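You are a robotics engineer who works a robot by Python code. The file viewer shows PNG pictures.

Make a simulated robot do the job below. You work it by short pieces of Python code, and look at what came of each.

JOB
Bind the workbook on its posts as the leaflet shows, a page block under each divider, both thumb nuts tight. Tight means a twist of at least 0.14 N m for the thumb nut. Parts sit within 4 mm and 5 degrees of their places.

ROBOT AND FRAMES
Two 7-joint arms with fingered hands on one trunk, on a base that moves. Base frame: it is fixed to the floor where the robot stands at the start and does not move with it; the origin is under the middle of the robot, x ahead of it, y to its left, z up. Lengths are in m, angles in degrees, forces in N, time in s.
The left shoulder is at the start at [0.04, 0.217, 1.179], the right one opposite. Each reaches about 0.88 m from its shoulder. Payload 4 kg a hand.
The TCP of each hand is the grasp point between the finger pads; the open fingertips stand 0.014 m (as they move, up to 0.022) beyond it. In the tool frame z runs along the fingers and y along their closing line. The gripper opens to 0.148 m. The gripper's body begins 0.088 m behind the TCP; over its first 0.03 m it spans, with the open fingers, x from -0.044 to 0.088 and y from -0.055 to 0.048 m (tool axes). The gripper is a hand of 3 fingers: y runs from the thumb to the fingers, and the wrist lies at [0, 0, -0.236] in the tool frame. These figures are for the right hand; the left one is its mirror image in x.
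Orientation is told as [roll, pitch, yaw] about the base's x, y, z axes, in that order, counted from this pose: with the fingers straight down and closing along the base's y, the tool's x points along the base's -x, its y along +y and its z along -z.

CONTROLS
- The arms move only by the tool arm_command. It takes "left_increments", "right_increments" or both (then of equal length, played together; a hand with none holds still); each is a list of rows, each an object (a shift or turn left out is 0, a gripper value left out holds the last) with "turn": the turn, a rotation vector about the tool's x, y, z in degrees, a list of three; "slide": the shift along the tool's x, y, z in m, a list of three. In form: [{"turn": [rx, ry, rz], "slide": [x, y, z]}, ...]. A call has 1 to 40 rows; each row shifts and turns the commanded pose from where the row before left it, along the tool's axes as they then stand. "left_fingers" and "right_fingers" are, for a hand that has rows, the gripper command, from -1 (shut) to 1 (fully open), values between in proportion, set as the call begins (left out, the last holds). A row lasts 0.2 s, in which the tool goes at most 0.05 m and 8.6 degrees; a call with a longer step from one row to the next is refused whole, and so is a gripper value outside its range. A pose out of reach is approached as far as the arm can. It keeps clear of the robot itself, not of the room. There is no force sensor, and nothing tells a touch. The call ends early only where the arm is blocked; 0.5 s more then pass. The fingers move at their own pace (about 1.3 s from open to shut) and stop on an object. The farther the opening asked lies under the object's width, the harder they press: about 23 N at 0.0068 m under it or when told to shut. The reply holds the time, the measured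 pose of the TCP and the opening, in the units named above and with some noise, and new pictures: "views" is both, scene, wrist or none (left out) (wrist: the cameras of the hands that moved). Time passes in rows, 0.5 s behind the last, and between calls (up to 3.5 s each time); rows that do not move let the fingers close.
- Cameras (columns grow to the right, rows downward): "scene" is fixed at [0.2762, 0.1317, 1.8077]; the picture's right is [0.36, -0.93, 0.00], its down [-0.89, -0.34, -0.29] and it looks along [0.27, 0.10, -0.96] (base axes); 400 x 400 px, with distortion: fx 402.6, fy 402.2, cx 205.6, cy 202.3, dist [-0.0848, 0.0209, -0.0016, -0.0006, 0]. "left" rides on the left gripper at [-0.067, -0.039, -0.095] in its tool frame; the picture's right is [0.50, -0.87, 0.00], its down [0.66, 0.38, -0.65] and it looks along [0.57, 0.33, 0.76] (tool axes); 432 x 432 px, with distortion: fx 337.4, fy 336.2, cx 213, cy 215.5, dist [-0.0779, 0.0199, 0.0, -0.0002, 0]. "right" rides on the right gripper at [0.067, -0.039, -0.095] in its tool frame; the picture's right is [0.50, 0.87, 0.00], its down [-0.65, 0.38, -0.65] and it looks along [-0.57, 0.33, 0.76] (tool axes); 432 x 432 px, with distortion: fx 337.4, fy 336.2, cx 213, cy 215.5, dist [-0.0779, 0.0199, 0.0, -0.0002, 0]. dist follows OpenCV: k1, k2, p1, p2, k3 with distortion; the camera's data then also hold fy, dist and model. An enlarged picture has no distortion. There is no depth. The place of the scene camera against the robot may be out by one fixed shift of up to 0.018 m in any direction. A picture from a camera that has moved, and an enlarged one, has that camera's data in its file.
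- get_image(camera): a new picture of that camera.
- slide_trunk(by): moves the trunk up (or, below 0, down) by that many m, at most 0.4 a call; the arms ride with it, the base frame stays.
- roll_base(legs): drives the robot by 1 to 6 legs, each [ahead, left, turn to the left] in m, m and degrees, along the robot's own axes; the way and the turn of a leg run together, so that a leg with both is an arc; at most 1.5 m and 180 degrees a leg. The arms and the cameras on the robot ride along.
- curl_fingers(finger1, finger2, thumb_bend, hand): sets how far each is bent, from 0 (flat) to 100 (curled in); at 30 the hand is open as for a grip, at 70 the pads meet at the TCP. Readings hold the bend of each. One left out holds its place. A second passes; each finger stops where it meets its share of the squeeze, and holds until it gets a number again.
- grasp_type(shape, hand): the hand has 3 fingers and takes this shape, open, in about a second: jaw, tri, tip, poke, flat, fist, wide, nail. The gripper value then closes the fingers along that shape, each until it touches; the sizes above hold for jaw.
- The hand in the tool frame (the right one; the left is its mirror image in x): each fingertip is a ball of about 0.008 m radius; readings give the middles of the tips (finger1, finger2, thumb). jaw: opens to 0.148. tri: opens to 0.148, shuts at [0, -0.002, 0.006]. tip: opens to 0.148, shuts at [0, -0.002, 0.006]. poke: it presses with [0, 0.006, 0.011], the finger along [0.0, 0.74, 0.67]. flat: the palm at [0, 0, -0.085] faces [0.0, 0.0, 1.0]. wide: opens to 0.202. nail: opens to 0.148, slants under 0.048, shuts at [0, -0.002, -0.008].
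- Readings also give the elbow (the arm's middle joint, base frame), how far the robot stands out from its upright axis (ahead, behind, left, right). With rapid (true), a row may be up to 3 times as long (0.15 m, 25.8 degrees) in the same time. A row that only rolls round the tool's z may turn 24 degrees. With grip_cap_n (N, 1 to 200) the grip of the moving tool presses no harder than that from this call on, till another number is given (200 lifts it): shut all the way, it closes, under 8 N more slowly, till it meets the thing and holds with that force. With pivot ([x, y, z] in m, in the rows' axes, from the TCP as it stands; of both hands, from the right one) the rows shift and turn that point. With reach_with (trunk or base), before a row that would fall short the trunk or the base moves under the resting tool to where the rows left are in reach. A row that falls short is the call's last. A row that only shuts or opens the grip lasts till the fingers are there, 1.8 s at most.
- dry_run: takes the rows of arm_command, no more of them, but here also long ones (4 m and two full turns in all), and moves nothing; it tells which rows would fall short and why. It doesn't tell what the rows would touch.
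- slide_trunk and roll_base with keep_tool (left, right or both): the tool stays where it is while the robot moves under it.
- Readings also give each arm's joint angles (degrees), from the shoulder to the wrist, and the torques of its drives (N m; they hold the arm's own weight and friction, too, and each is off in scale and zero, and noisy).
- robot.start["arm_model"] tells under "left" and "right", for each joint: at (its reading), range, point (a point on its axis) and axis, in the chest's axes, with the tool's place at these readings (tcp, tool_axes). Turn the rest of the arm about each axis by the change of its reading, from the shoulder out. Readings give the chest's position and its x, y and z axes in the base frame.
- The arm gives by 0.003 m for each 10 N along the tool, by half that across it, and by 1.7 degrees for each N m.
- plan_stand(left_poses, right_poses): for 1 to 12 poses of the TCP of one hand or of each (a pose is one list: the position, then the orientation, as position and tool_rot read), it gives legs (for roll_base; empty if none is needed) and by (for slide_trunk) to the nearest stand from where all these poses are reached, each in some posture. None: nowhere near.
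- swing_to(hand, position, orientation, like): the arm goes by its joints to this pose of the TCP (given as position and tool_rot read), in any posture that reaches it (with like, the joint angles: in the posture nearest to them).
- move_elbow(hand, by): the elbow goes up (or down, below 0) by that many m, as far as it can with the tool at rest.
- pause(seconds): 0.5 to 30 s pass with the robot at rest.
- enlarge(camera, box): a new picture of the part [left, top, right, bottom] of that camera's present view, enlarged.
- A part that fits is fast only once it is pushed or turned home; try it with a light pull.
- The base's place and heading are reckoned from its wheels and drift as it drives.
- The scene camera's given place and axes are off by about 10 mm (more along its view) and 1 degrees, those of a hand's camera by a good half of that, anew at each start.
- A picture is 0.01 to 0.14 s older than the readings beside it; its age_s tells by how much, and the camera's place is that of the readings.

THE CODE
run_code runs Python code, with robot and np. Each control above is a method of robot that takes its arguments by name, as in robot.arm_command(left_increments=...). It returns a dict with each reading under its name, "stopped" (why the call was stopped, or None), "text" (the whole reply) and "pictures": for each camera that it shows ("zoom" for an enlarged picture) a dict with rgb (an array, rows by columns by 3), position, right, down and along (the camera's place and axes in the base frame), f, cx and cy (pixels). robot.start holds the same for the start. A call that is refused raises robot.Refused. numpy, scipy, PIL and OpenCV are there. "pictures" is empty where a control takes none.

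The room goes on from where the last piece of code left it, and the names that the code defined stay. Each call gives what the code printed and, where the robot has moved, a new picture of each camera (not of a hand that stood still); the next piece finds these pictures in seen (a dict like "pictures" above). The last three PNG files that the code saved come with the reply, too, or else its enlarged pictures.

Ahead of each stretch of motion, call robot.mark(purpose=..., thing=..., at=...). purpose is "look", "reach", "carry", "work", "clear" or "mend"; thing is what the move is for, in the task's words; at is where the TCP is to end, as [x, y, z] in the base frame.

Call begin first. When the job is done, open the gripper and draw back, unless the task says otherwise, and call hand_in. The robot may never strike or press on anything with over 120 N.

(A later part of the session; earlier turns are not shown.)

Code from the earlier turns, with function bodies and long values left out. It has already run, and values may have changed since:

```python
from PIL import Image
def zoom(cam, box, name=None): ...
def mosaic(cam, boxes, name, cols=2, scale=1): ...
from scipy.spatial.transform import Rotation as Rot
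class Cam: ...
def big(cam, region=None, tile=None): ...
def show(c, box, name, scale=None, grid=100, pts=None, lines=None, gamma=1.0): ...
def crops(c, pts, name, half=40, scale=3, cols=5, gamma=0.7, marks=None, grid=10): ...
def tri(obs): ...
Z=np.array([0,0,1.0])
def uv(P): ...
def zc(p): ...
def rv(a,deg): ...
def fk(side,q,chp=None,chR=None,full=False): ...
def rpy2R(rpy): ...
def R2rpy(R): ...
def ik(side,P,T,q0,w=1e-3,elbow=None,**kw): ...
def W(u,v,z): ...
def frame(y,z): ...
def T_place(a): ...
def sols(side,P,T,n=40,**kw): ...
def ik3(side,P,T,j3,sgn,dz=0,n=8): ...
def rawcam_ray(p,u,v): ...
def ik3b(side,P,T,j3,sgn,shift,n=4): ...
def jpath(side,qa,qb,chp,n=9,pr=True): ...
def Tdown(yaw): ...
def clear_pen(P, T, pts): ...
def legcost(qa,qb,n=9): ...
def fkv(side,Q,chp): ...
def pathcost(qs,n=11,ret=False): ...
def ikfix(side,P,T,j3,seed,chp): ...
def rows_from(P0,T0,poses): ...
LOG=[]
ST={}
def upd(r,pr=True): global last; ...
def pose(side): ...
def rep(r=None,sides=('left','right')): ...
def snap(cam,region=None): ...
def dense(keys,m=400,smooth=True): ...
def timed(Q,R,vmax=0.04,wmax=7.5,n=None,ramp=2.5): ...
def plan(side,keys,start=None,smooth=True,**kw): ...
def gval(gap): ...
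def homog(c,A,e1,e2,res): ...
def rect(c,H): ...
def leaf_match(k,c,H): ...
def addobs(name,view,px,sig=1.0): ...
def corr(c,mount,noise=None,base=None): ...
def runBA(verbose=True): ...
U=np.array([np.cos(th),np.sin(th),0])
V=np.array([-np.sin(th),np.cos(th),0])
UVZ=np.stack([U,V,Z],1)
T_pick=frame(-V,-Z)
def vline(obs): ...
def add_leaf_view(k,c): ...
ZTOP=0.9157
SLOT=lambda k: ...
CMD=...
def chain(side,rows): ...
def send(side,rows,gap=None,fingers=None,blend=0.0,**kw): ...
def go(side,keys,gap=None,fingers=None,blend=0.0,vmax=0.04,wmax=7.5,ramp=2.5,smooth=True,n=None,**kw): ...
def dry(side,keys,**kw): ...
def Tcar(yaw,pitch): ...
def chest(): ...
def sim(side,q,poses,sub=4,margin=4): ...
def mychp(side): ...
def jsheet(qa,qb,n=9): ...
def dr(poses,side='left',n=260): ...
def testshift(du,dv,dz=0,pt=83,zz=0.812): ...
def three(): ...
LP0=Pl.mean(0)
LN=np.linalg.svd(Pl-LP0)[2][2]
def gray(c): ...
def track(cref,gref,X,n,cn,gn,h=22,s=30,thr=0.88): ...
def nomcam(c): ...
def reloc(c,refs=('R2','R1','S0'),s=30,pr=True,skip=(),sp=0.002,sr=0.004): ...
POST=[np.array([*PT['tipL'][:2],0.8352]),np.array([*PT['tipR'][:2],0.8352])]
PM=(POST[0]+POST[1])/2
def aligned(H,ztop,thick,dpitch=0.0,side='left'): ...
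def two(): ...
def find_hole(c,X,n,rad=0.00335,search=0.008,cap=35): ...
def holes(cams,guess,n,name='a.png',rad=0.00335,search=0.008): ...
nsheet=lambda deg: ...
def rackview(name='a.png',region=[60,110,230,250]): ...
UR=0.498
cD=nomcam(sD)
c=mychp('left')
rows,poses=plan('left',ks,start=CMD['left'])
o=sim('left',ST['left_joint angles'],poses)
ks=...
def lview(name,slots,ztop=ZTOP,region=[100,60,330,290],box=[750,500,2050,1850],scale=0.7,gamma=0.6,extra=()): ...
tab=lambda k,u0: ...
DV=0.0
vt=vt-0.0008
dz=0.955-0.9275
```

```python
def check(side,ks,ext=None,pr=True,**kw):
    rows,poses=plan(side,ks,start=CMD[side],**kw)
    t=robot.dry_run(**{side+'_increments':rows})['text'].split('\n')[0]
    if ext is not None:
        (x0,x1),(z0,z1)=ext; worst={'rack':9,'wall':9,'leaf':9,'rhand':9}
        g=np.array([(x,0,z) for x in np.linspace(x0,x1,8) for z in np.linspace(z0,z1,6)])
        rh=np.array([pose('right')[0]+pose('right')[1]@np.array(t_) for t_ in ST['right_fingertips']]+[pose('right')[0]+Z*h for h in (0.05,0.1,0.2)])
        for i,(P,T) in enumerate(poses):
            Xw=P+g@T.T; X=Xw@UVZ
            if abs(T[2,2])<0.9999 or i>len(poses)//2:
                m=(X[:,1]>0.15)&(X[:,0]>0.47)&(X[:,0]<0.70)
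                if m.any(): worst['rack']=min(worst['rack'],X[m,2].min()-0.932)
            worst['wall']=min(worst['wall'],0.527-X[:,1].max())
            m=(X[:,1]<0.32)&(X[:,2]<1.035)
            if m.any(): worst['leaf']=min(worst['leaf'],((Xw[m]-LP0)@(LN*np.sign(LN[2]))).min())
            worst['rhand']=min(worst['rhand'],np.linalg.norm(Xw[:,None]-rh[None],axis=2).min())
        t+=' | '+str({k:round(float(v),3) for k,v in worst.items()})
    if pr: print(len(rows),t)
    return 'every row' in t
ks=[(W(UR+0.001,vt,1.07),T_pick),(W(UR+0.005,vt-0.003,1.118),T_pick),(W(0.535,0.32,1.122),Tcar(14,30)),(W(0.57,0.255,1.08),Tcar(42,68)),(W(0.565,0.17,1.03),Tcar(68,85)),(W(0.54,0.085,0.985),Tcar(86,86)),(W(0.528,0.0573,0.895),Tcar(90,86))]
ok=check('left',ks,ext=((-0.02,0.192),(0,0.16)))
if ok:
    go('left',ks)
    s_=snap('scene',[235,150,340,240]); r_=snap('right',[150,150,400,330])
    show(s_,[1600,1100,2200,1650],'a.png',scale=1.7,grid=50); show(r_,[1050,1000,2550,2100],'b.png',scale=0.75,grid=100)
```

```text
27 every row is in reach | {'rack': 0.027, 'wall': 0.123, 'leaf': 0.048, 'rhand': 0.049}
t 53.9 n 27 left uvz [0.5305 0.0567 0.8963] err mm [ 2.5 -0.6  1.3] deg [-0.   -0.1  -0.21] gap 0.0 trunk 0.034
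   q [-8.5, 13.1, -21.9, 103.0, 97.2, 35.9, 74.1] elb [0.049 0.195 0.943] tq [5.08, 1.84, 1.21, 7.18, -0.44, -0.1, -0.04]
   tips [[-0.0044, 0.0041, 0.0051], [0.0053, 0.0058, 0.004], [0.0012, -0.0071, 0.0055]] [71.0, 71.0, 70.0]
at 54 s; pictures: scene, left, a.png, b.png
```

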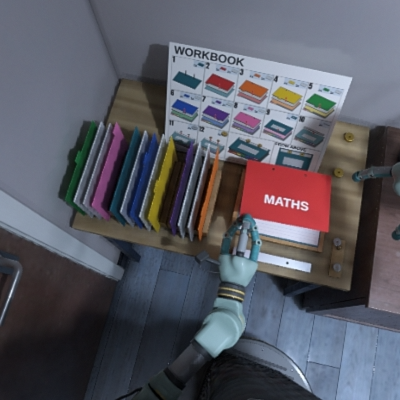

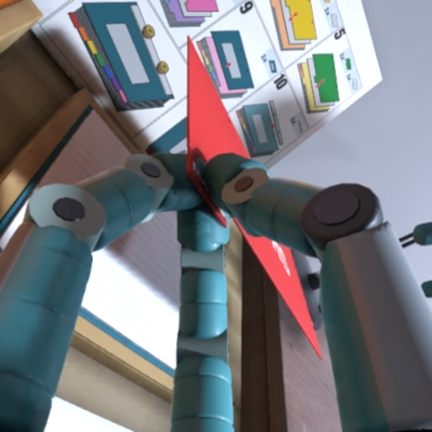

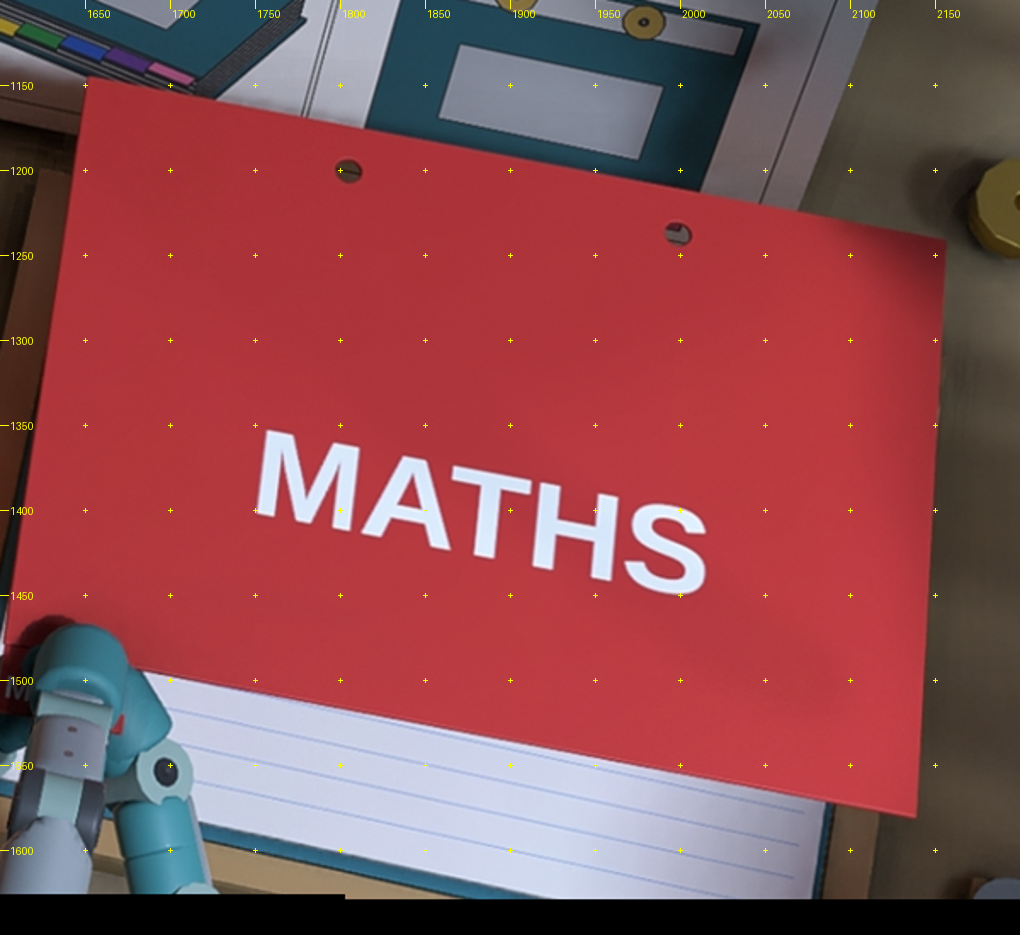

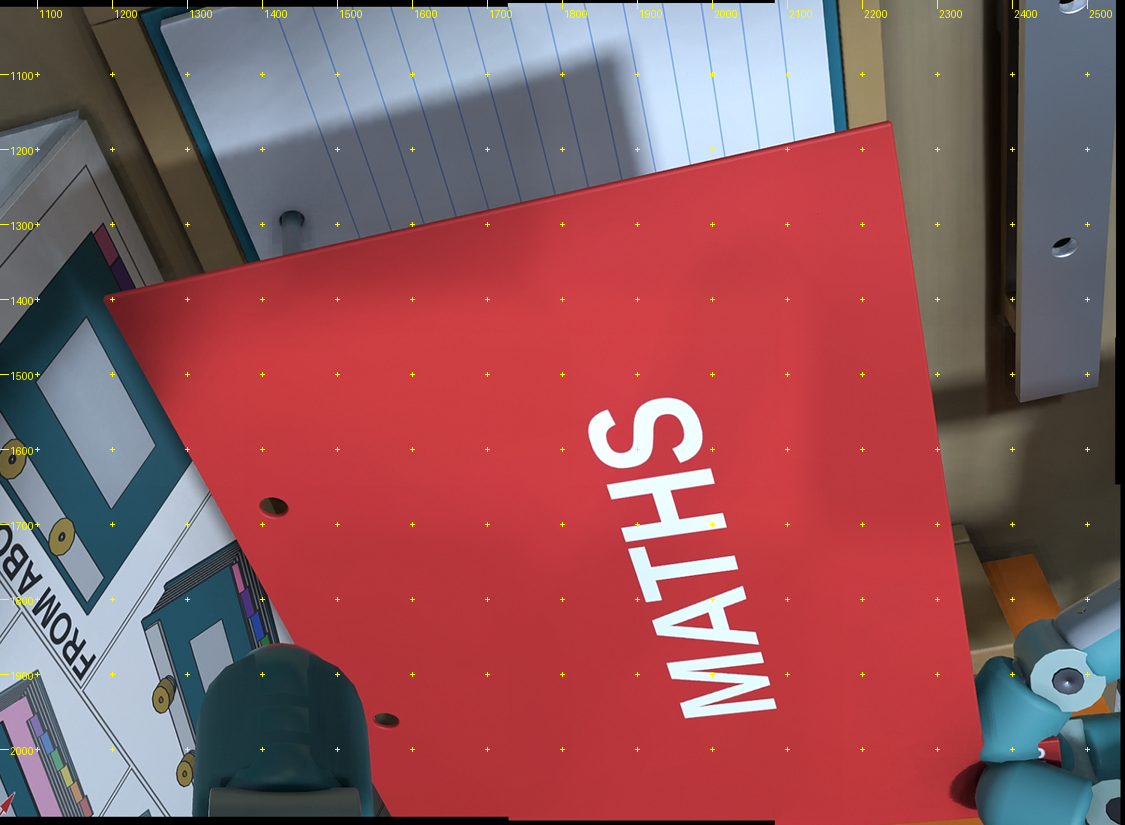

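```python
def two():
    s=snap('scene',[250,145,317,212]); rr=snap('right',[150,170,290,320]); return nomcam(s),reloc(rr,pr=False)
Sc=nomcam(s_); Rc_=reloc(r_)
g=[tri([(Sc,(1805,1200)),(Rc_,(1565,1961))])[0],tri([(Sc,(1999,1237)),(Rc_,(1415,1677))])[0]]
H=holes([Sc,Rc_],g,nsheet(6),search=0.002)
P,T=CMD['left']; print([T.T@(h-P) for h in H])
def tilt_of(H,thick):
    P,T=CMD['left']; a=H[0]-H[1]; a/=np.linalg.norm(a); d=(H[0]+H[1])/2-(P-T[:,1]*(0.002+thick/2)); d-=a*(d@a); return np.degrees(np.arctan2(-d[2],np.hypot(*d[:2])))
print('tilt',tilt_of(H,0.0016))
def aligned(H,ztop,thick,tilt=None,side='left'):
    P,T=CMD[side]; m=(H[0]+H[1])/2; a=H[0]-H[1]; a/=np.linalg.norm(a); b=POST[0]-POST[1]; b/=np.linalg.norm(b)
    ax=np.cross(a,b); Rc=Rot.from_rotvec(ax/max(np.linalg.norm(ax),1e-9)*np.arcsin(np.linalg.norm(ax))).as_matrix()
    t0=tilt_of(H,thick); tilt=t0 if tilt is None else tilt
    Rc=rv(b,tilt-t0)@Rc
    return np.array([PM[0],PM[1],ztop])+U*np.sin(np.radians(tilt))*thick/2+Rc@(P-m),Rc@T
k=aligned(H,0.840,0.0016,tilt=9); print(uv(k[0]),R2rpy(k[1]))
go('left',[k],vmax=0.015,ramp=1.5)
Sc,Rc_=two(); H=holes([Sc,Rc_],[p+Z*0.005 for p in POST],nsheet(9),name='b.png',search=0.005)
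```

```text
right reloc 14 inl 14 med px 0.3 shift uvz mm [-1.4  0.5 -0.3] deg [-0.09  0.01  0.04]
  hole [0.6763 0.0186 0.8785] res mm [0.06 0.06] score [0.78, 0.66]
  hole [ 0.6803 -0.0614  0.8726] res mm [0.09 0.09] score [0.74, 0.69]
  off post uvz mm [ 3.37  7.8  43.27]
  off post uvz mm [ 7.38  8.15 37.37]
[array([0.0387, 0.0061, 0.1491]), array([0.1187, 0.0118, 0.1535])]
tilt 6.195121105853943
[0.5277 0.0579 0.8605] [-83.2928   4.345   94.2529]
t 55.1 n 4 left uvz [0.5299 0.0583 0.8606] err mm [2.1 0.3 0.1] deg [ 0.23 -0.22 -0.14] gap 0.0 trunk 0.034
   q [-8.1, 14.7, -22.4, 97.8, 95.4, 31.7, 85.7] elb [0.052 0.205 0.943] tq [5.87, 2.14, 1.33, 6.39, -0.44, -0.19, 0.03]
   tips [[-0.0044, 0.0041, 0.0051], [0.0053, 0.0058, 0.004], [0.0012, -0.0071, 0.0055]] [71.0, 71.0, 70.0]
  hole [0.6733 0.0114 0.8399] res mm [0.02 0.02] score [0.79, 0.67]
  hole [ 0.6735 -0.069   0.8397] res mm [0.03 0.03] score [0.77, 0.65]
  off post uvz mm [0.34 0.52 4.73]
  off post uvz mm [0.61 0.5  4.48]
at 55 s; pictures: scene, left, a.png, b.png
```

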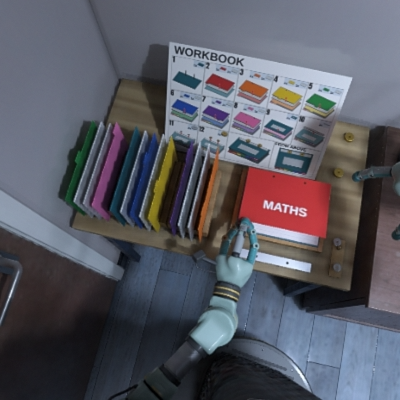

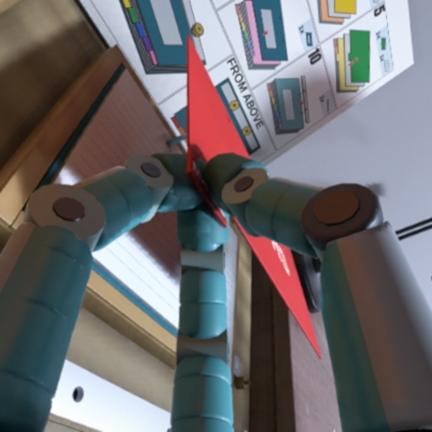

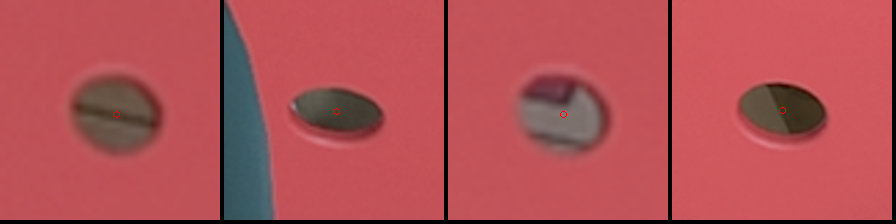

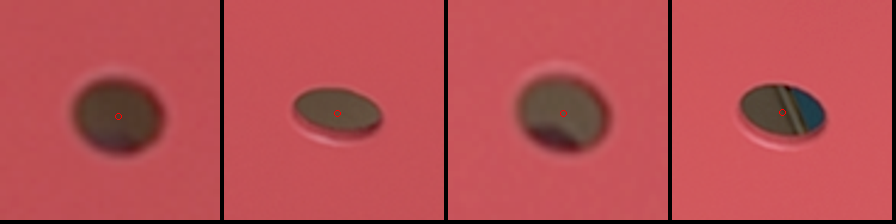

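```python
def insert(H,thick,zend,tilt_end,tilt_in=None,name='a.png'):
    ks=[aligned(H,0.8368+thick,thick,tilt_in),aligned(H,0.826,thick,tilt_in),aligned(H,zend,thick,tilt_end)]
    print('end TCP',uv(ks[-1][0]),R2rpy(ks[-1][1]))
    r1,p1=plan('left',ks[:1],start=CMD['left'],vmax=0.008,ramp=1)
    r2,p2=plan('left',ks[1:2],start=ks[0],vmax=0.005,ramp=0.5)
    r3,p3=plan('left',ks[2:],start=ks[1],vmax=0.011,ramp=1)
    send('left',r1+r2+r3)
    return look_posts(name)
def look_posts(name='a.png'):
    a=robot.enlarge(camera='right',box=[170,150,330,310])['pictures']['zoom']['rgb']; b=robot.enlarge(camera='scene',box=[255,155,325,225])['pictures']['zoom']['rgb']
    M=Image.new('RGB',(836,432)); M.paste(Image.fromarray(a),(0,0)); M.paste(Image.fromarray(b),(436,0)); M.resize((1254,648),Image.LANCZOS).save(name)
insert(H,0.0016,0.7935,11.5)
```

```text
end TCP [0.5287 0.058  0.82  ] [-80.8881   4.6339  94.2493]
t 57.2 n 8 left uvz [0.5306 0.0589 0.8214] err mm [1.9 0.9 1.4] deg [-0.18 -0.3   0.08] gap 0.0 trunk 0.034
   q [-6.9, 14.0, -23.2, 90.2, 88.2, 30.7, 95.9] elb [0.06  0.201 0.942] tq [5.49, 1.35, 0.91, 6.19, -0.57, 0.09, 0.01]
   tips [[-0.0044, 0.0041, 0.0051], [0.0053, 0.0058, 0.004], [0.0012, -0.0071, 0.0055]] [71.0, 71.0, 70.0]
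at 57 s; pictures: scene, left, a.png
```

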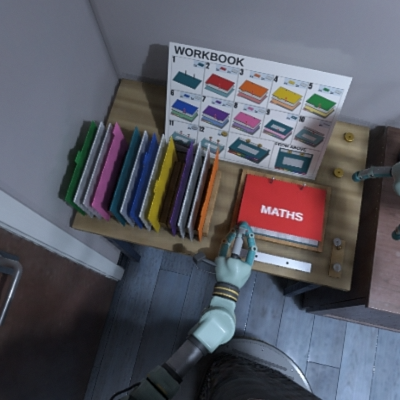

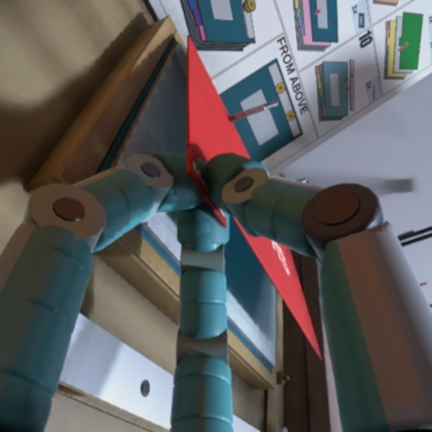

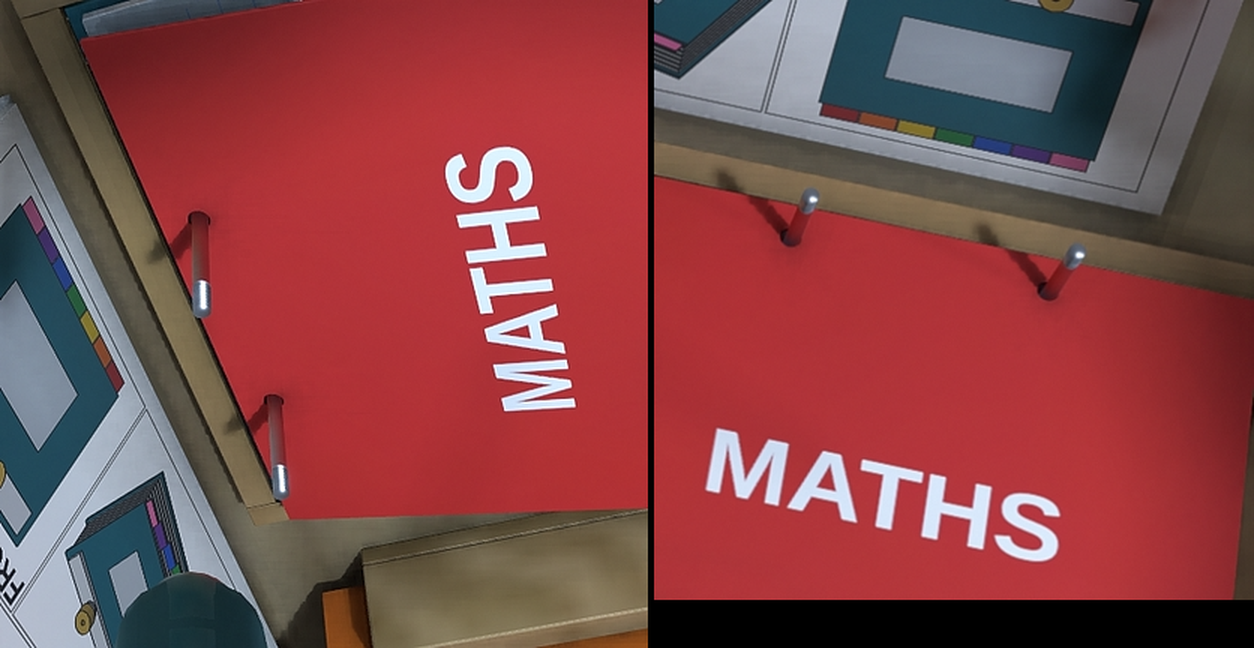

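```python
def leave_and_return(uT,vT,zh,thing,Tend=None,gap=0.020,back=0.036,run=True,done='sheet'):
    Tend=T_pick if Tend is None else Tend
    P,T=CMD['left']; u0,v0,z0=uv(P)
    r1=[{'slide':[0,0,z]} for z in (-0.001,-0.006,-0.010,-0.011,-(back-0.028))]
    P1=P-back*T[:,2]; u1,v1,z1=uv(P1)
    ks=[(W(u1+0.004,v1+0.012,max(0.91,z1+0.06)),Tcar(88,80)),
        (W(0.545,max(v1+0.03,min(0.13,vT-0.07)),0.995),Tcar(62,68)),
        (W((0.545+uT)/2,vT-0.3*(vT-0.13)-0.005,1.01),Tcar(22,28)),
        (W(uT,vT,zh+0.028),Tend),(W(uT,vT,zh),Tend)]
    r2,poses=plan('left',ks,start=(P1,T),ramp=2)
    extra=rows_from(*poses[-1],[(W(uT,vT,0.912),Tend),(W(uT,vT,1.10),Tend)])
    t=robot.dry_run(left_increments=r1+r2+extra)['text'].split('\n')[0]; print(len(r1+r2),t)
    if run and 'every row' in t:
        robot.mark(purpose='clear',thing=done,at=P1.tolist())
        send('left',r1,gap=gap)
        robot.mark(purpose='reach',thing=thing,at=W(uT,vT,0.914).tolist())
        send('left',r2)
        return True
    return False
vt=SLOT(1)-0.0055; UT=0.588
if leave_and_return(UT,vt,0.942,'page block',done='red divider'):
    l_=lview('a.png',[0,1,2]); look_posts('b.png')
```

```text
26 every row is in reach
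t 58.7 n 5 left uvz [0.4936 0.0608 0.8262] err mm [0.4 0.7 0.5] deg [-0.28 -0.3   0.08] gap 0.0211 trunk 0.034
   q [-12.3, 14.7, -23.0, 95.9, 87.3, 32.0, 94.5] elb [0.028 0.21  0.944] tq [2.72, 2.13, 1.03, 6.58, -0.54, 0.05, 0.0]
   tips [[-0.0145, 0.0086, 0.0061], [0.0154, 0.009, 0.0062], [0.0001, -0.0177, 0.0055]] [65.0, 65.0, 64.0]
STOPPED: stopped in row 12 (right hand): the arm was blocked; the commanded pose is now the measured one
t: 61.4
left_position: [0.5337, 0.197, 1.0044]
left_tool_rot: [-54.1, 3.0, 139.5]
left_finger_gap: 0.0209
left_shape: jaw
left_bend: [65.0, 65.0, 64.0]
left_fingertips: [[-0.0145, 0.0086, 0.0061], [0.0154, 0.009, 0.0062], [0.0001, -0.0177, 0.0055]]
left_joint angles: [17.6, -6.7, -8.3, 118.1, 94.6, 116.8, -1.4]
left_joint torques: [9.41, -8.34, -0.39, 4.07, -0.49, -0.6, -0.03]
left_elbow: [0.1913,
t 61.4 n 21 left uvz [0.5535 0.1314 1.0044] err mm [-34.5 -44.5  62.4] deg [ 49.64 -24.9  -42.34] gap 0.0209 trunk 0.035
   q [17.6, -6.7, -8.3, 118.1, 94.6, 116.8, -1.4] elb [0.2   0.058 0.964] tq [9.41, -8.34, -0.39, 4.07, -0.49, -0.6, -0.03]
   tips [[-0.0145, 0.0086, 0.0061], [0.0154, 0.009, 0.0062], [0.0001, -0.0177, 0.0055]] [65.0, 65.0, 64.0]
at 61 s; pictures: scene, left, a.png, b.png
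```

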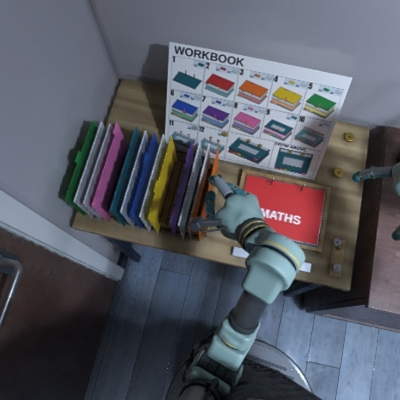

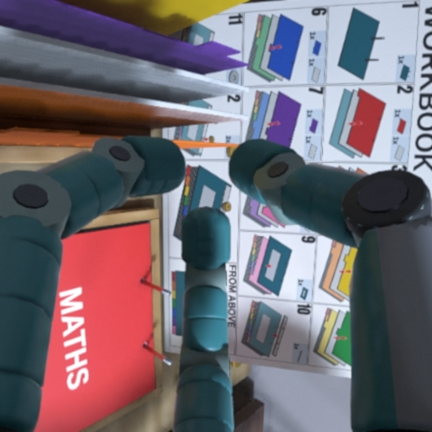

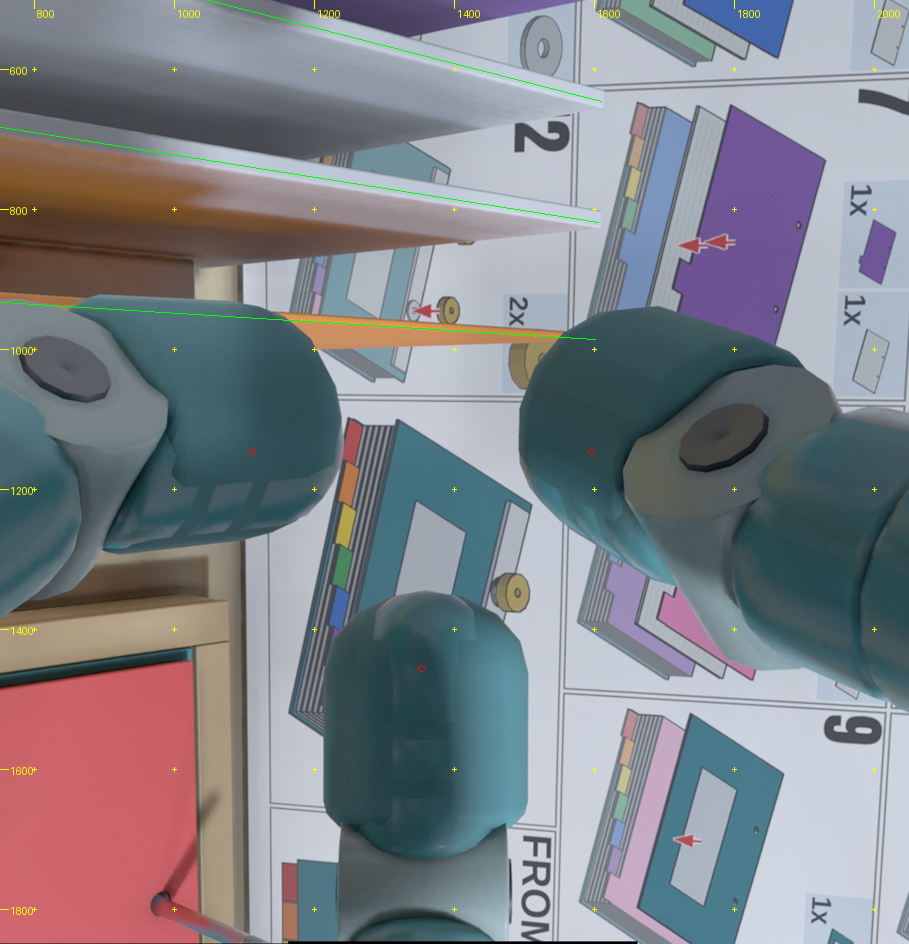

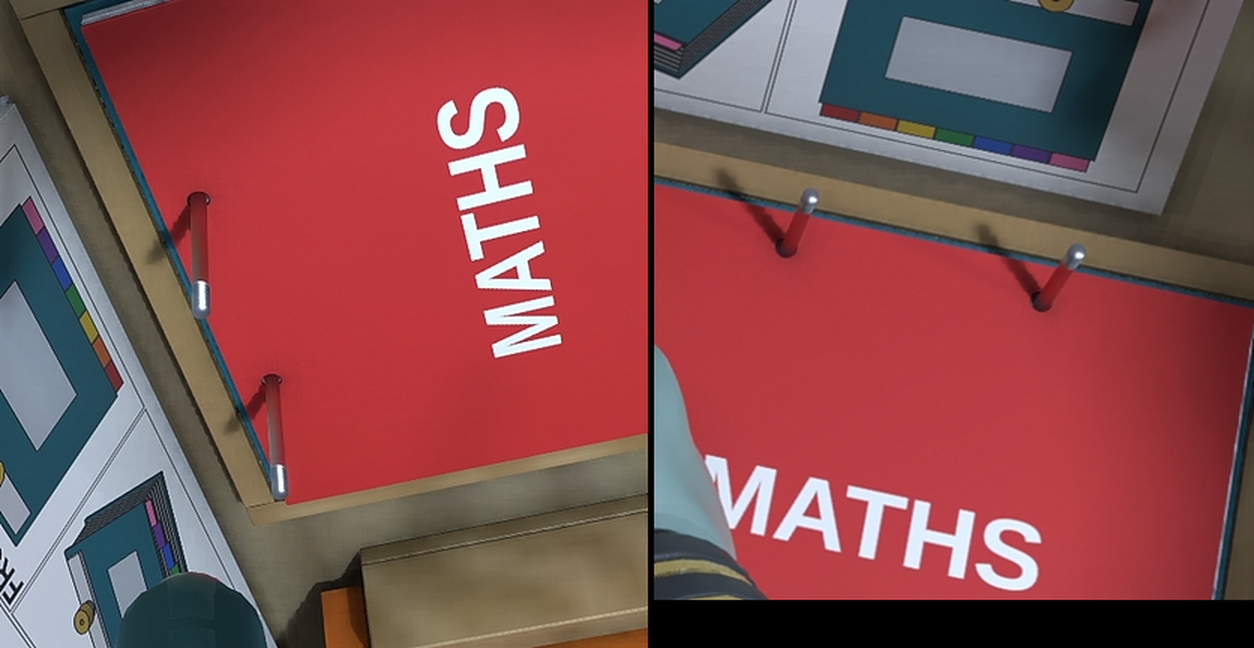

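```python
print(last['text'])
for L in LOG[-12:]: print(L['t'],L['left_joint angles'],L['left_joint torques'],L['right_joint torques'],np.round(uv(L['right_position']),4),L['chest position'],L['robot x, y, heading'])
mosaic('scene',[[150,260,290,400],[170,310,260,400]],'a.png',cols=2,scale=1.6)
```

```text
t: 61.4
left_position: [0.5337, 0.197, 1.0044]
left_tool_rot: [-54.1, 3.0, 139.5]
left_finger_gap: 0.0209
left_shape: jaw
left_bend: [65.0, 65.0, 64.0]
left_fingertips: [[-0.0145, 0.0086, 0.0061], [0.0154, 0.009, 0.0062], [0.0001, -0.0177, 0.0055]]
left_joint angles: [17.6, -6.7, -8.3, 118.1, 94.6, 116.8, -1.4]
left_joint torques: [9.41, -8.34, -0.39, 4.07, -0.49, -0.6, -0.03]
left_elbow: [0.1913, 0.0815, 0.9645]
right_position: [0.6485, -0.1528, 0.992]
right_tool_rot: [0.0, -0.2, 49.0]
right_finger_gap: 0.148
right_shape: jaw
right_bend: [30.0, 30.0, 30.0]
right_fingertips: [[0.0705, 0.0411, 0.0064], [-0.0713, 0.0413, 0.0063], [0.0, -0.0822, 0.0064]]
right_joint angles: [87.7, 5.3, -102.6, 46.3, -111.1, 94.3, 53.2]
right_joint torques: [23.06, -1.46, 4.56, -0.01, -0.19, -0.16, -0.14]
right_elbow: [0.4172, -0.3057, 1.2814]
left joints allow a turn about the tool's z of: [170.0, 0.0]
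trunk travel left (down, up): [-0.471, 0.035]
robot x, y, heading: [0.0126, -0.0859, -0.0]
stands out: [0.713, 0.276, 0.31, 0.297]
chest position: [0.017, -0.0868, 1.3006]
chest axes: [[1.0, -0.0019, -0.0044], [0.0019, 1.0, -0.0002], [0.0044, 0.0002, 1.0]]
stopped in row 12 (right hand): the arm was blocked; the commanded pose is now the measured one
33.0 [8.5, 15.3, -51.8, 84.0, 86.5, 63.3, 86.4] [8.82, -0.37, 1.59, 5.8, -1.01, -0.15, -0.01] [23.48, -0.89, 4.3, 0.39, -0.26, -0.24, -0.08] [ 0.627  -0.2311  0.9921] [0.0161, -0.0863, 1.3027] [0.0126, -0.0859, -0.0]
34.2 [8.8, 15.0, -51.5, 82.8, 91.5, 61.7, 84.8] [9.68, -0.17, 2.44, 5.33, -0.62, -0.13, -0.06] [23.24, -1.14, 4.4, 0.52, -0.28, -0.22, -0.02] [ 0.6268 -0.2312  0.9921] [0.0157, -0.0865, 1.3027] [0.0126, -0.0859, -0.0]
37.2 [13.6, 21.3, -68.0, 88.8, 92.5, 79.4, 81.9] [8.88, 1.23, 2.04, 5.56, -0.92, -0.06, -0.06] [23.27, -1.51, 4.49, 0.11, -0.24, -0.23, -0.1] [ 0.627  -0.231   0.9921] [0.0165, -0.0867, 1.3006] [0.0126, -0.0859, -0.0]
42.7 [58.9, 3.6, 69.1, 87.6, 71.4, 138.5, -35.3] [17.78, 3.18, -4.62, 3.77, -0.14, -0.03, -0.03] [23.43, -1.05, 4.52, 0.25, -0.25, -0.23, -0.09] [ 0.627  -0.2303  0.9918] [0.0174, -0.0859, 1.302] [0.0126, -0.0859, -0.0]
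44.2 [54.6, 4.0, 67.6, 85.2, 77.9, 136.9, -30.2] [16.52, 3.61, -4.73, 3.26, 0.03, -0.08, 0.07] [23.27, -1.1, 4.61, 0.26, -0.25, -0.23, -0.08] [ 0.627  -0.2303  0.9919] [0.0174, -0.0859, 1.302] [0.0126, -0.0859, -0.0]
45.6 [54.6, 4.0, 67.6, 85.3, 78.0, 136.9, -30.2] [16.32, 3.71, -4.71, 3.75, 0.0, -0.03, 0.04] [23.27, -0.87, 4.62, 0.38, -0.27, -0.21, -0.06] [ 0.6271 -0.2302  0.9918] [0.0174, -0.0858, 1.302] [0.0126, -0.0859, -0.0]
47.1 [58.9, 3.6, 68.9, 87.1, 71.6, 138.3, -34.6] [17.81, 3.29, -4.65, 3.85, -0.1, 0.07, -0.1] [23.23, -0.92, 4.51, 0.3, -0.23, -0.23, -0.08] [ 0.627  -0.2303  0.9918] [0.0175, -0.0859, 1.302] [0.0126, -0.0859, -0.0]
53.9 [-8.5, 13.1, -21.9, 103.0, 97.2, 35.9, 74.1] [5.08, 1.84, 1.21, 7.18, -0.44, -0.1, -0.04] [23.33, -1.07, 4.49, 0.07, -0.25, -0.21, -0.09] [ 0.626  -0.2294  0.9916] [0.0165, -0.0863, 1.3002] [0.0126, -0.0859, -0.0]
55.1 [-8.1, 14.7, -22.4, 97.8, 95.4, 31.7, 85.7] [5.87, 2.14, 1.33, 6.39, -0.44, -0.19, 0.03] [23.46, -0.91, 4.39, 0.27, -0.23, -0.22, -0.06] [ 0.626  -0.2292  0.9916] [0.0165, -0.0862, 1.3002] [0.0126, -0.0859, -0.0]
57.2 [-6.9, 14.0, -23.2, 90.2, 88.2, 30.7, 95.9] [5.49, 1.35, 0.91, 6.19, -0.57, 0.09, 0.01] [23.45, -0.59, 4.45, 0.3, -0.23, -0.22, -0.06] [ 0.626  -0.2292  0.9916] [0.0165, -0.0863, 1.3002] [0.0126, -0.0859, -0.0]
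58.7 [-12.3, 14.7, -23.0, 95.9, 87.3, 32.0, 94.5] [2.72, 2.13, 1.03, 6.58, -0.54, 0.05, 0.0] [23.15, -1.19, 4.37, 0.24, -0.26, -0.23, -0.05] [ 0.626  -0.2294  0.9916] [0.0162, -0.0863, 1.3002] [0.0126, -0.0859, -0.0]
61.4 [17.6, -6.7, -8.3, 118.1, 94.6, 116.8, -1.4] [9.41, -8.34, -0.39, 4.07, -0.49, -0.6, -0.03] [23.06, -1.46, 4.56, -0.01, -0.19, -0.16, -0.14] [ 0.6254 -0.2297  0.992 ] [0.017, -0.0868, 1.3006] [0.0126, -0.0859, -0.0]
at 61 s; pictures: a.png
```

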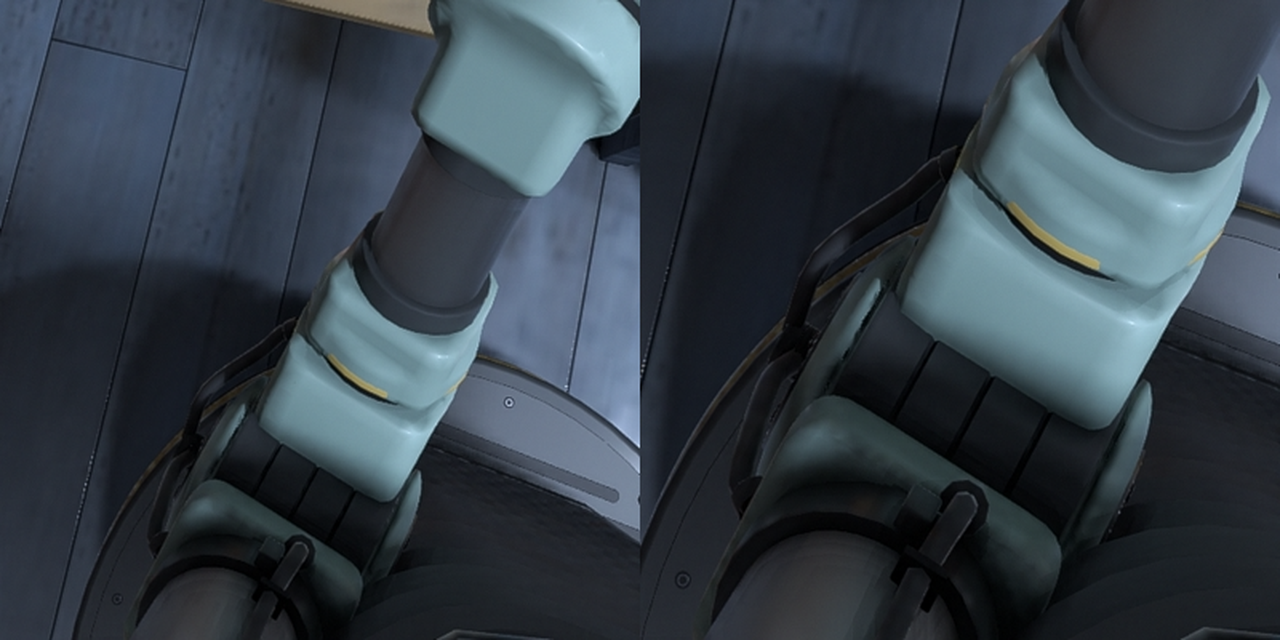

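```python
q=np.array(ST['left_joint angles']); c=mychp('left')
qb,ok,e=ikfix('left',W(UT,vt,0.985),T_pick,-70,[70,40,0,80,110,-110,-10],c); print(np.round(qb),ok,e)
print('direct'); jpath('left',q,qb,c)
for M2 in [(W(0.56,0.14,1.03),Tcar(90,75)),(W(0.55,0.13,1.03),Tcar(105,75)),(W(0.56,0.10,1.04),Tcar(115,75))]:
    ks=[(W(0.555,0.15,1.012),Tcar(58,60)),M2]
    rows,poses=plan('left',ks,start=CMD['left']); o=sim('left',q,poses); qa=o[-1][0]
    print(len(rows),robot.dry_run(left_increments=rows)['text'].split('\n')[0],np.round(qa),[np.round(e,2) for _,e in o[::3]])
    jpath('left',qa,qb,c,7)
```

```text
[  70.   46.  -70.   82.  113. -114.  -12.] True [0.3565 0.3323 1.2133]
direct
0.0 tcp [0.55 0.13 1.  ] z [ 0.62  0.53 -0.58] wrist [0.41 0.01 1.14] elb [0.2  0.06 0.96] 0.0
0.12 tcp [0.63 0.12 1.14] z [ 0.83  0.55 -0.06] wrist [ 0.43 -0.01  1.16] elb [0.24 0.09 0.98] 0.16
0.25 tcp [0.66 0.05 1.27] z [0.87 0.26 0.42] wrist [ 0.45 -0.01  1.17] elb [0.28 0.13 1.  ] 0.3
0.38 tcp [ 0.65 -0.06  1.33] z [ 0.73 -0.22  0.64] wrist [ 0.48 -0.01  1.18] elb [0.31 0.16 1.03] 0.39
0.5 tcp [ 0.62 -0.16  1.3 ] z [ 0.51 -0.69  0.51] wrist [0.5  0.   1.18] elb [0.34 0.19 1.06] 0.42
0.62 tcp [ 0.6 -0.2  1.2] z [ 0.31 -0.95  0.08] wrist [0.53 0.03 1.19] elb [0.36 0.23 1.1 ] 0.39
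0.75 tcp [ 0.59 -0.14  1.09] z [ 0.18 -0.88 -0.45] wrist [0.55 0.06 1.19] elb [0.37 0.26 1.14] 0.29
0.88 tcp [ 0.59 -0.01  1.  ] z [ 0.09 -0.51 -0.85] wrist [0.57 0.11 1.2 ] elb [0.37 0.3  1.18] 0.14
1.0 tcp [0.59 0.18 0.99] z [ 0.  0. -1.] wrist [0.59 0.18 1.22] elb [0.36 0.33 1.21] 0.0
9 every row is in reach [  0.  27. -11. 130. 150.  68.  18.] [array([0.2 , 0.06, 0.96]), array([0.17, 0.16, 0.95]), array([0.13, 0.25, 0.96])]
0.0 tcp [0.56 0.14 1.03] z [ 0.97  0.   -0.26] wrist [0.33 0.14 1.09] elb [0.12 0.28 0.97] 0.0
0.17 tcp [0.61 0.06 1.14] z [ 0.95 -0.24  0.18] wrist [0.38 0.12 1.1 ] elb [0.18 0.28 0.99] 0.14
0.33 tcp [ 0.59 -0.04  1.2 ] z [ 0.69 -0.62  0.38] wrist [0.43 0.1  1.11] elb [0.24 0.29 1.02] 0.25
0.5 tcp [ 0.55 -0.12  1.17] z [ 0.32 -0.93  0.2 ] wrist [0.47 0.1  1.13] elb [0.29 0.3  1.06] 0.29
0.67 tcp [ 0.53 -0.11  1.08] z [ 0.05 -0.96 -0.29] wrist [0.52 0.11 1.15] elb [0.32 0.31 1.11] 0.26
0.83 tcp [ 0.55 -0.01  0.99] z [-0.03 -0.61 -0.79] wrist [0.56 0.14 1.18] elb [0.35 0.32 1.16] 0.15
1.0 tcp [0.59 0.18 0.99] z [ 0.  0. -1.] wrist [0.59 0.18 1.22] elb [0.36 0.33 1.21] 0.0
11 every row is in reach [  2.  50. -23. 129. 160.  51.  42.] [array([0.2 , 0.06, 0.96]), array([0.17, 0.16, 0.95]), array([0.13, 0.25, 0.96]), array([0.14, 0.38, 1.05])]
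0.0 tcp [0.55 0.13 1.03] z [ 0.93 -0.25 -0.26] wrist [0.33 0.19 1.09] elb [0.14 0.39 1.06] 0.0
0.17 tcp [0.58 0.06 1.1 ] z [ 0.86 -0.51  0.06] wrist [0.38 0.18 1.09] elb [0.18 0.38 1.06] 0.11
0.33 tcp [ 0.56 -0.02  1.13] z [ 0.59 -0.79  0.15] wrist [0.42 0.17 1.1 ] elb [0.23 0.37 1.08] 0.18
0.5 tcp [ 0.53 -0.06  1.1 ] z [ 0.27 -0.96 -0.05] wrist [0.47 0.16 1.12] elb [0.27 0.36 1.1 ] 0.21
0.67 tcp [ 0.52 -0.05  1.04] z [ 0.03 -0.9  -0.44] wrist [0.51 0.16 1.14] elb [0.3  0.35 1.13] 0.18
0.83 tcp [0.54 0.04 0.98] z [-0.05 -0.55 -0.83] wrist [0.55 0.17 1.18] elb [0.33 0.34 1.17] 0.11
1.0 tcp [0.59 0.18 0.99] z [ 0. -0. -1.] wrist [0.59 0.18 1.22] elb [0.36 0.33 1.21] 0.0
12 every row is in reach [ 18.  61. -43. 126. 160.  42.  58.] [array([0.2 , 0.06, 0.96]), array([0.17, 0.16, 0.95]), array([0.14, 0.25, 0.96]), array([0.18, 0.41, 1.11])]
0.0 tcp [0.56 0.1  1.04] z [ 0.88 -0.41 -0.26] wrist [0.35 0.2  1.1 ] elb [0.19 0.42 1.12] 0.0
0.17 tcp [0.57 0.04 1.09] z [ 0.75 -0.66 -0.04] wrist [0.4  0.19 1.1 ] elb [0.22 0.41 1.12] 0.08
0.33 tcp [ 0.55 -0.02  1.11] z [ 0.49 -0.87 -0.02] wrist [0.44 0.19 1.11] elb [0.25 0.39 1.13] 0.14
0.5 tcp [ 0.53 -0.04  1.07] z [ 0.21 -0.95 -0.23] wrist [0.48 0.18 1.13] elb [0.28 0.38 1.14] 0.15
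0.67 tcp [ 0.52 -0.02  1.02] z [ 0.02 -0.83 -0.56] wrist [0.52 0.18 1.15] elb [0.31 0.36 1.16] 0.12
0.83 tcp [0.54 0.06 0.98] z [-0.04 -0.49 -0.87] wrist [0.56 0.18 1.18] elb [0.33 0.35 1.18] 0.08
1.0 tcp [0.59 0.18 0.99] z [ 0. -0. -1.] wrist [0.59 0.18 1.22] elb [0.36 0.33 1.21] 0.0
at 61 s; pictures: scene
```

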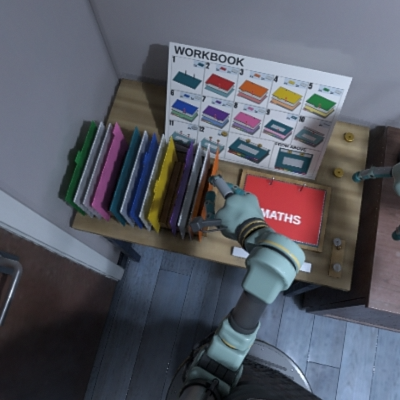

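```python
ks=[(W(0.56,0.15,1.012),Tcar(62,60)),(W(0.58,0.125,1.03),Tcar(108,72))]
rows,poses=plan('left',ks,start=CMD['left']); o=sim('left',q,poses); print([np.round(e,2) for _,e in o],np.round(o[-1][0]))
if check('left',ks):
    robot.mark(purpose='mend',thing='left elbow off the robot\'s column',at=ks[-1][0].tolist())
    go('left',ks)
    qa=np.array(ST['left_joint angles']); c=mychp('left')
    for j3 in (-60,-80):
        qb,ok,e=ikfix('left',W(UT,vt,0.99),T_pick,j3,[70,40,0,80,110,-110,-10],c); print(np.round(qb),ok,e); jpath('left',qa,qb,c)
```

```text
[array([0.2 , 0.06, 0.96]), array([0.19, 0.09, 0.96]), array([0.19, 0.12, 0.95]), array([0.18, 0.16, 0.95]), array([0.17, 0.19, 0.95]), array([0.16, 0.22, 0.96]), array([0.15, 0.25, 0.96]), array([0.16, 0.35, 1.03]), array([0.19, 0.4 , 1.1 ]), array([0.19, 0.41, 1.11]), array([0.2 , 0.42, 1.12])] [ 21.  60. -44. 124. 160.  50.  57.]
11 every row is in reach
t 64.8 n 11 left uvz [0.5816 0.1237 1.0287] err mm [ 1.6 -1.3 -1.3] deg [-0.35  0.22 -0.01] gap 0.0209 trunk 0.035
   q [16.4, 57.3, -37.7, 124.1, 163.4, 49.6, 50.0] elb [0.186 0.409 1.106] tq [9.52, 8.69, 4.98, 4.21, -0.65, -0.36, -0.11]
   tips [[-0.0145, 0.0086, 0.0061], [0.0154, 0.009, 0.0062], [0.0001, -0.0177, 0.0055]] [65.0, 65.0, 64.0]
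[  65.   45.  -60.   83.  113. -123.   -8.] True [0.3563 0.3286 1.1925]
0.0 tcp [0.58 0.12 1.03] z [ 0.9  -0.3  -0.31] wrist [0.37 0.19 1.1 ] elb [0.19 0.41 1.1 ] 0.0
0.12 tcp [0.6  0.07 1.09] z [ 0.86 -0.5  -0.06] wrist [0.4  0.19 1.1 ] elb [0.21 0.4  1.1 ] 0.08
0.25 tcp [0.59 0.02 1.13] z [ 0.7  -0.71  0.07] wrist [0.43 0.19 1.11] elb [0.23 0.39 1.11] 0.14
0.38 tcp [ 0.57 -0.02  1.13] z [ 0.47 -0.88  0.05] wrist [0.46 0.19 1.12] elb [0.26 0.38 1.11] 0.18
0.5 tcp [ 0.54 -0.04  1.11] z [ 0.24 -0.96 -0.12] wrist [0.49 0.18 1.14] elb [0.28 0.37 1.12] 0.19
0.62 tcp [ 0.53 -0.04  1.06] z [ 0.06 -0.92 -0.39] wrist [0.51 0.18 1.15] elb [0.3  0.36 1.14] 0.17
0.75 tcp [0.53 0.01 1.01] z [-0.04 -0.73 -0.68] wrist [0.54 0.18 1.17] elb [0.32 0.35 1.15] 0.13
0.88 tcp [0.55 0.08 0.98] z [-0.05 -0.41 -0.91] wrist [0.57 0.18 1.2 ] elb [0.34 0.34 1.17] 0.07
1.0 tcp [0.59 0.18 0.99] z [ 0.  0. -1.] wrist [0.59 0.18 1.23] elb [0.36 0.33 1.19] 0.0
[  76.   48.  -80.   83.  115. -107.  -14.] True [0.3616 0.3392 1.2379]
0.0 tcp [0.58 0.12 1.03] z [ 0.9  -0.3  -0.31] wrist [0.37 0.19 1.1 ] elb [0.19 0.41 1.1 ] 0.0
0.12 tcp [0.6  0.07 1.08] z [ 0.86 -0.49 -0.09] wrist [0.4  0.19 1.1 ] elb [0.22 0.4  1.1 ] 0.08
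0.25 tcp [0.6  0.02 1.11] z [ 0.71 -0.7   0.02] wrist [0.43 0.18 1.11] elb [0.24 0.39 1.11] 0.14
0.38 tcp [ 0.57 -0.03  1.12] z [ 0.5  -0.87  0.  ] wrist [0.46 0.18 1.12] elb [0.27 0.38 1.12] 0.17
0.5 tcp [ 0.55 -0.05  1.09] z [ 0.27 -0.95 -0.16] wrist [0.49 0.17 1.13] elb [0.29 0.37 1.14] 0.19
0.62 tcp [ 0.53 -0.04  1.05] z [ 0.09 -0.91 -0.41] wrist [0.51 0.17 1.15] elb [0.31 0.36 1.16] 0.17
0.75 tcp [0.54 0.   1.01] z [-0.02 -0.72 -0.69] wrist [0.54 0.17 1.17] elb [0.33 0.36 1.18] 0.13
0.88 tcp [0.56 0.08 0.98] z [-0.04 -0.4  -0.91] wrist [0.57 0.17 1.19] elb [0.35 0.35 1.21] 0.07
1.0 tcp [0.59 0.18 0.99] z [-0. -0. -1.] wrist [0.59 0.18 1.23] elb [0.36 0.34 1.24] 0.0
at 65 s; pictures: scene, left
```

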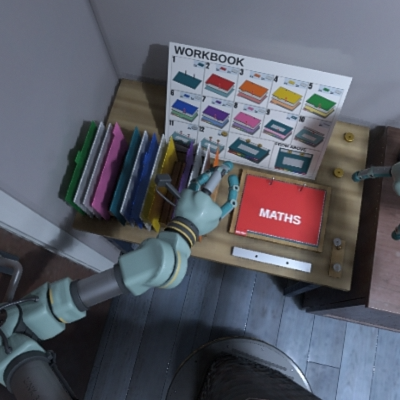

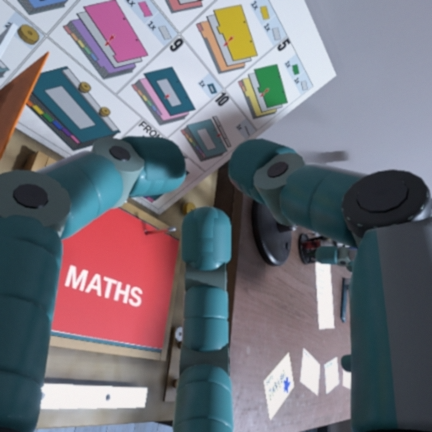

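```python
Pp=W(UT,vt,0.99)
qb,ok,e=ikfix('left',Pp,T_pick,-72,[70,40,0,80,110,-110,-10],c)
robot.mark(purpose='reach',thing='page block',at=W(UT,vt,0.914).tolist())
r=upd(robot.swing_to(hand='left',position=Pp.tolist(),orientation=R2rpy(T_pick).tolist(),like=qb.tolist()))
CMD['left']=(Pp,T_pick); print(ST['left_joint torques'])
if abs(ST['left_joint angles'][5]-qb[5])<30:
    go('left',[(W(UT,vt,0.94),T_pick)],vmax=0.02,ramp=1.5)
    l_=lview('a.png',[0,1,2])
```

```text
t 69.3 trunk [-0.471, 0.035] base [0.0126, -0.0859, -0.0]
left uvz [0.5873 0.1755 0.9903] rot [-0.1, 0.1, -173.1] gap 0.0209 q [73.0, 47.2, -74.6, 83.7, 114.2, -111.3, -12.1] elb [0.353 0.339 1.228]
right uvz [ 0.6274 -0.2289  0.9924] rot [0.0, -0.1, 49.0] gap 0.148 q [87.9, 5.5, -102.6, 46.6, -111.1, 94.4, 53.3] elb [ 0.377 -0.357  1.28 ]
[18.04, 2.24, 6.0, 0.72, -0.16, -0.05, -0.06]
t 70.6 n 4 left uvz [0.5879 0.1766 0.9412] err mm [-0.1  0.7  1.2] deg [-0.   -0.1  -0.01] gap 0.0209 trunk 0.035
   q [66.0, 45.5, -71.4, 80.5, 107.2, -106.7, -16.5] elb [0.35  0.33  1.199] tq [17.12, 3.36, 5.66, 1.18, -0.16, 0.03, -0.07]
   tips [[-0.0145, 0.0086, 0.0061], [0.0154, 0.009, 0.0062], [0.0001, -0.0177, 0.0055]] [65.0, 65.0, 64.0]
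at 71 s; pictures: scene, left, a.png
```

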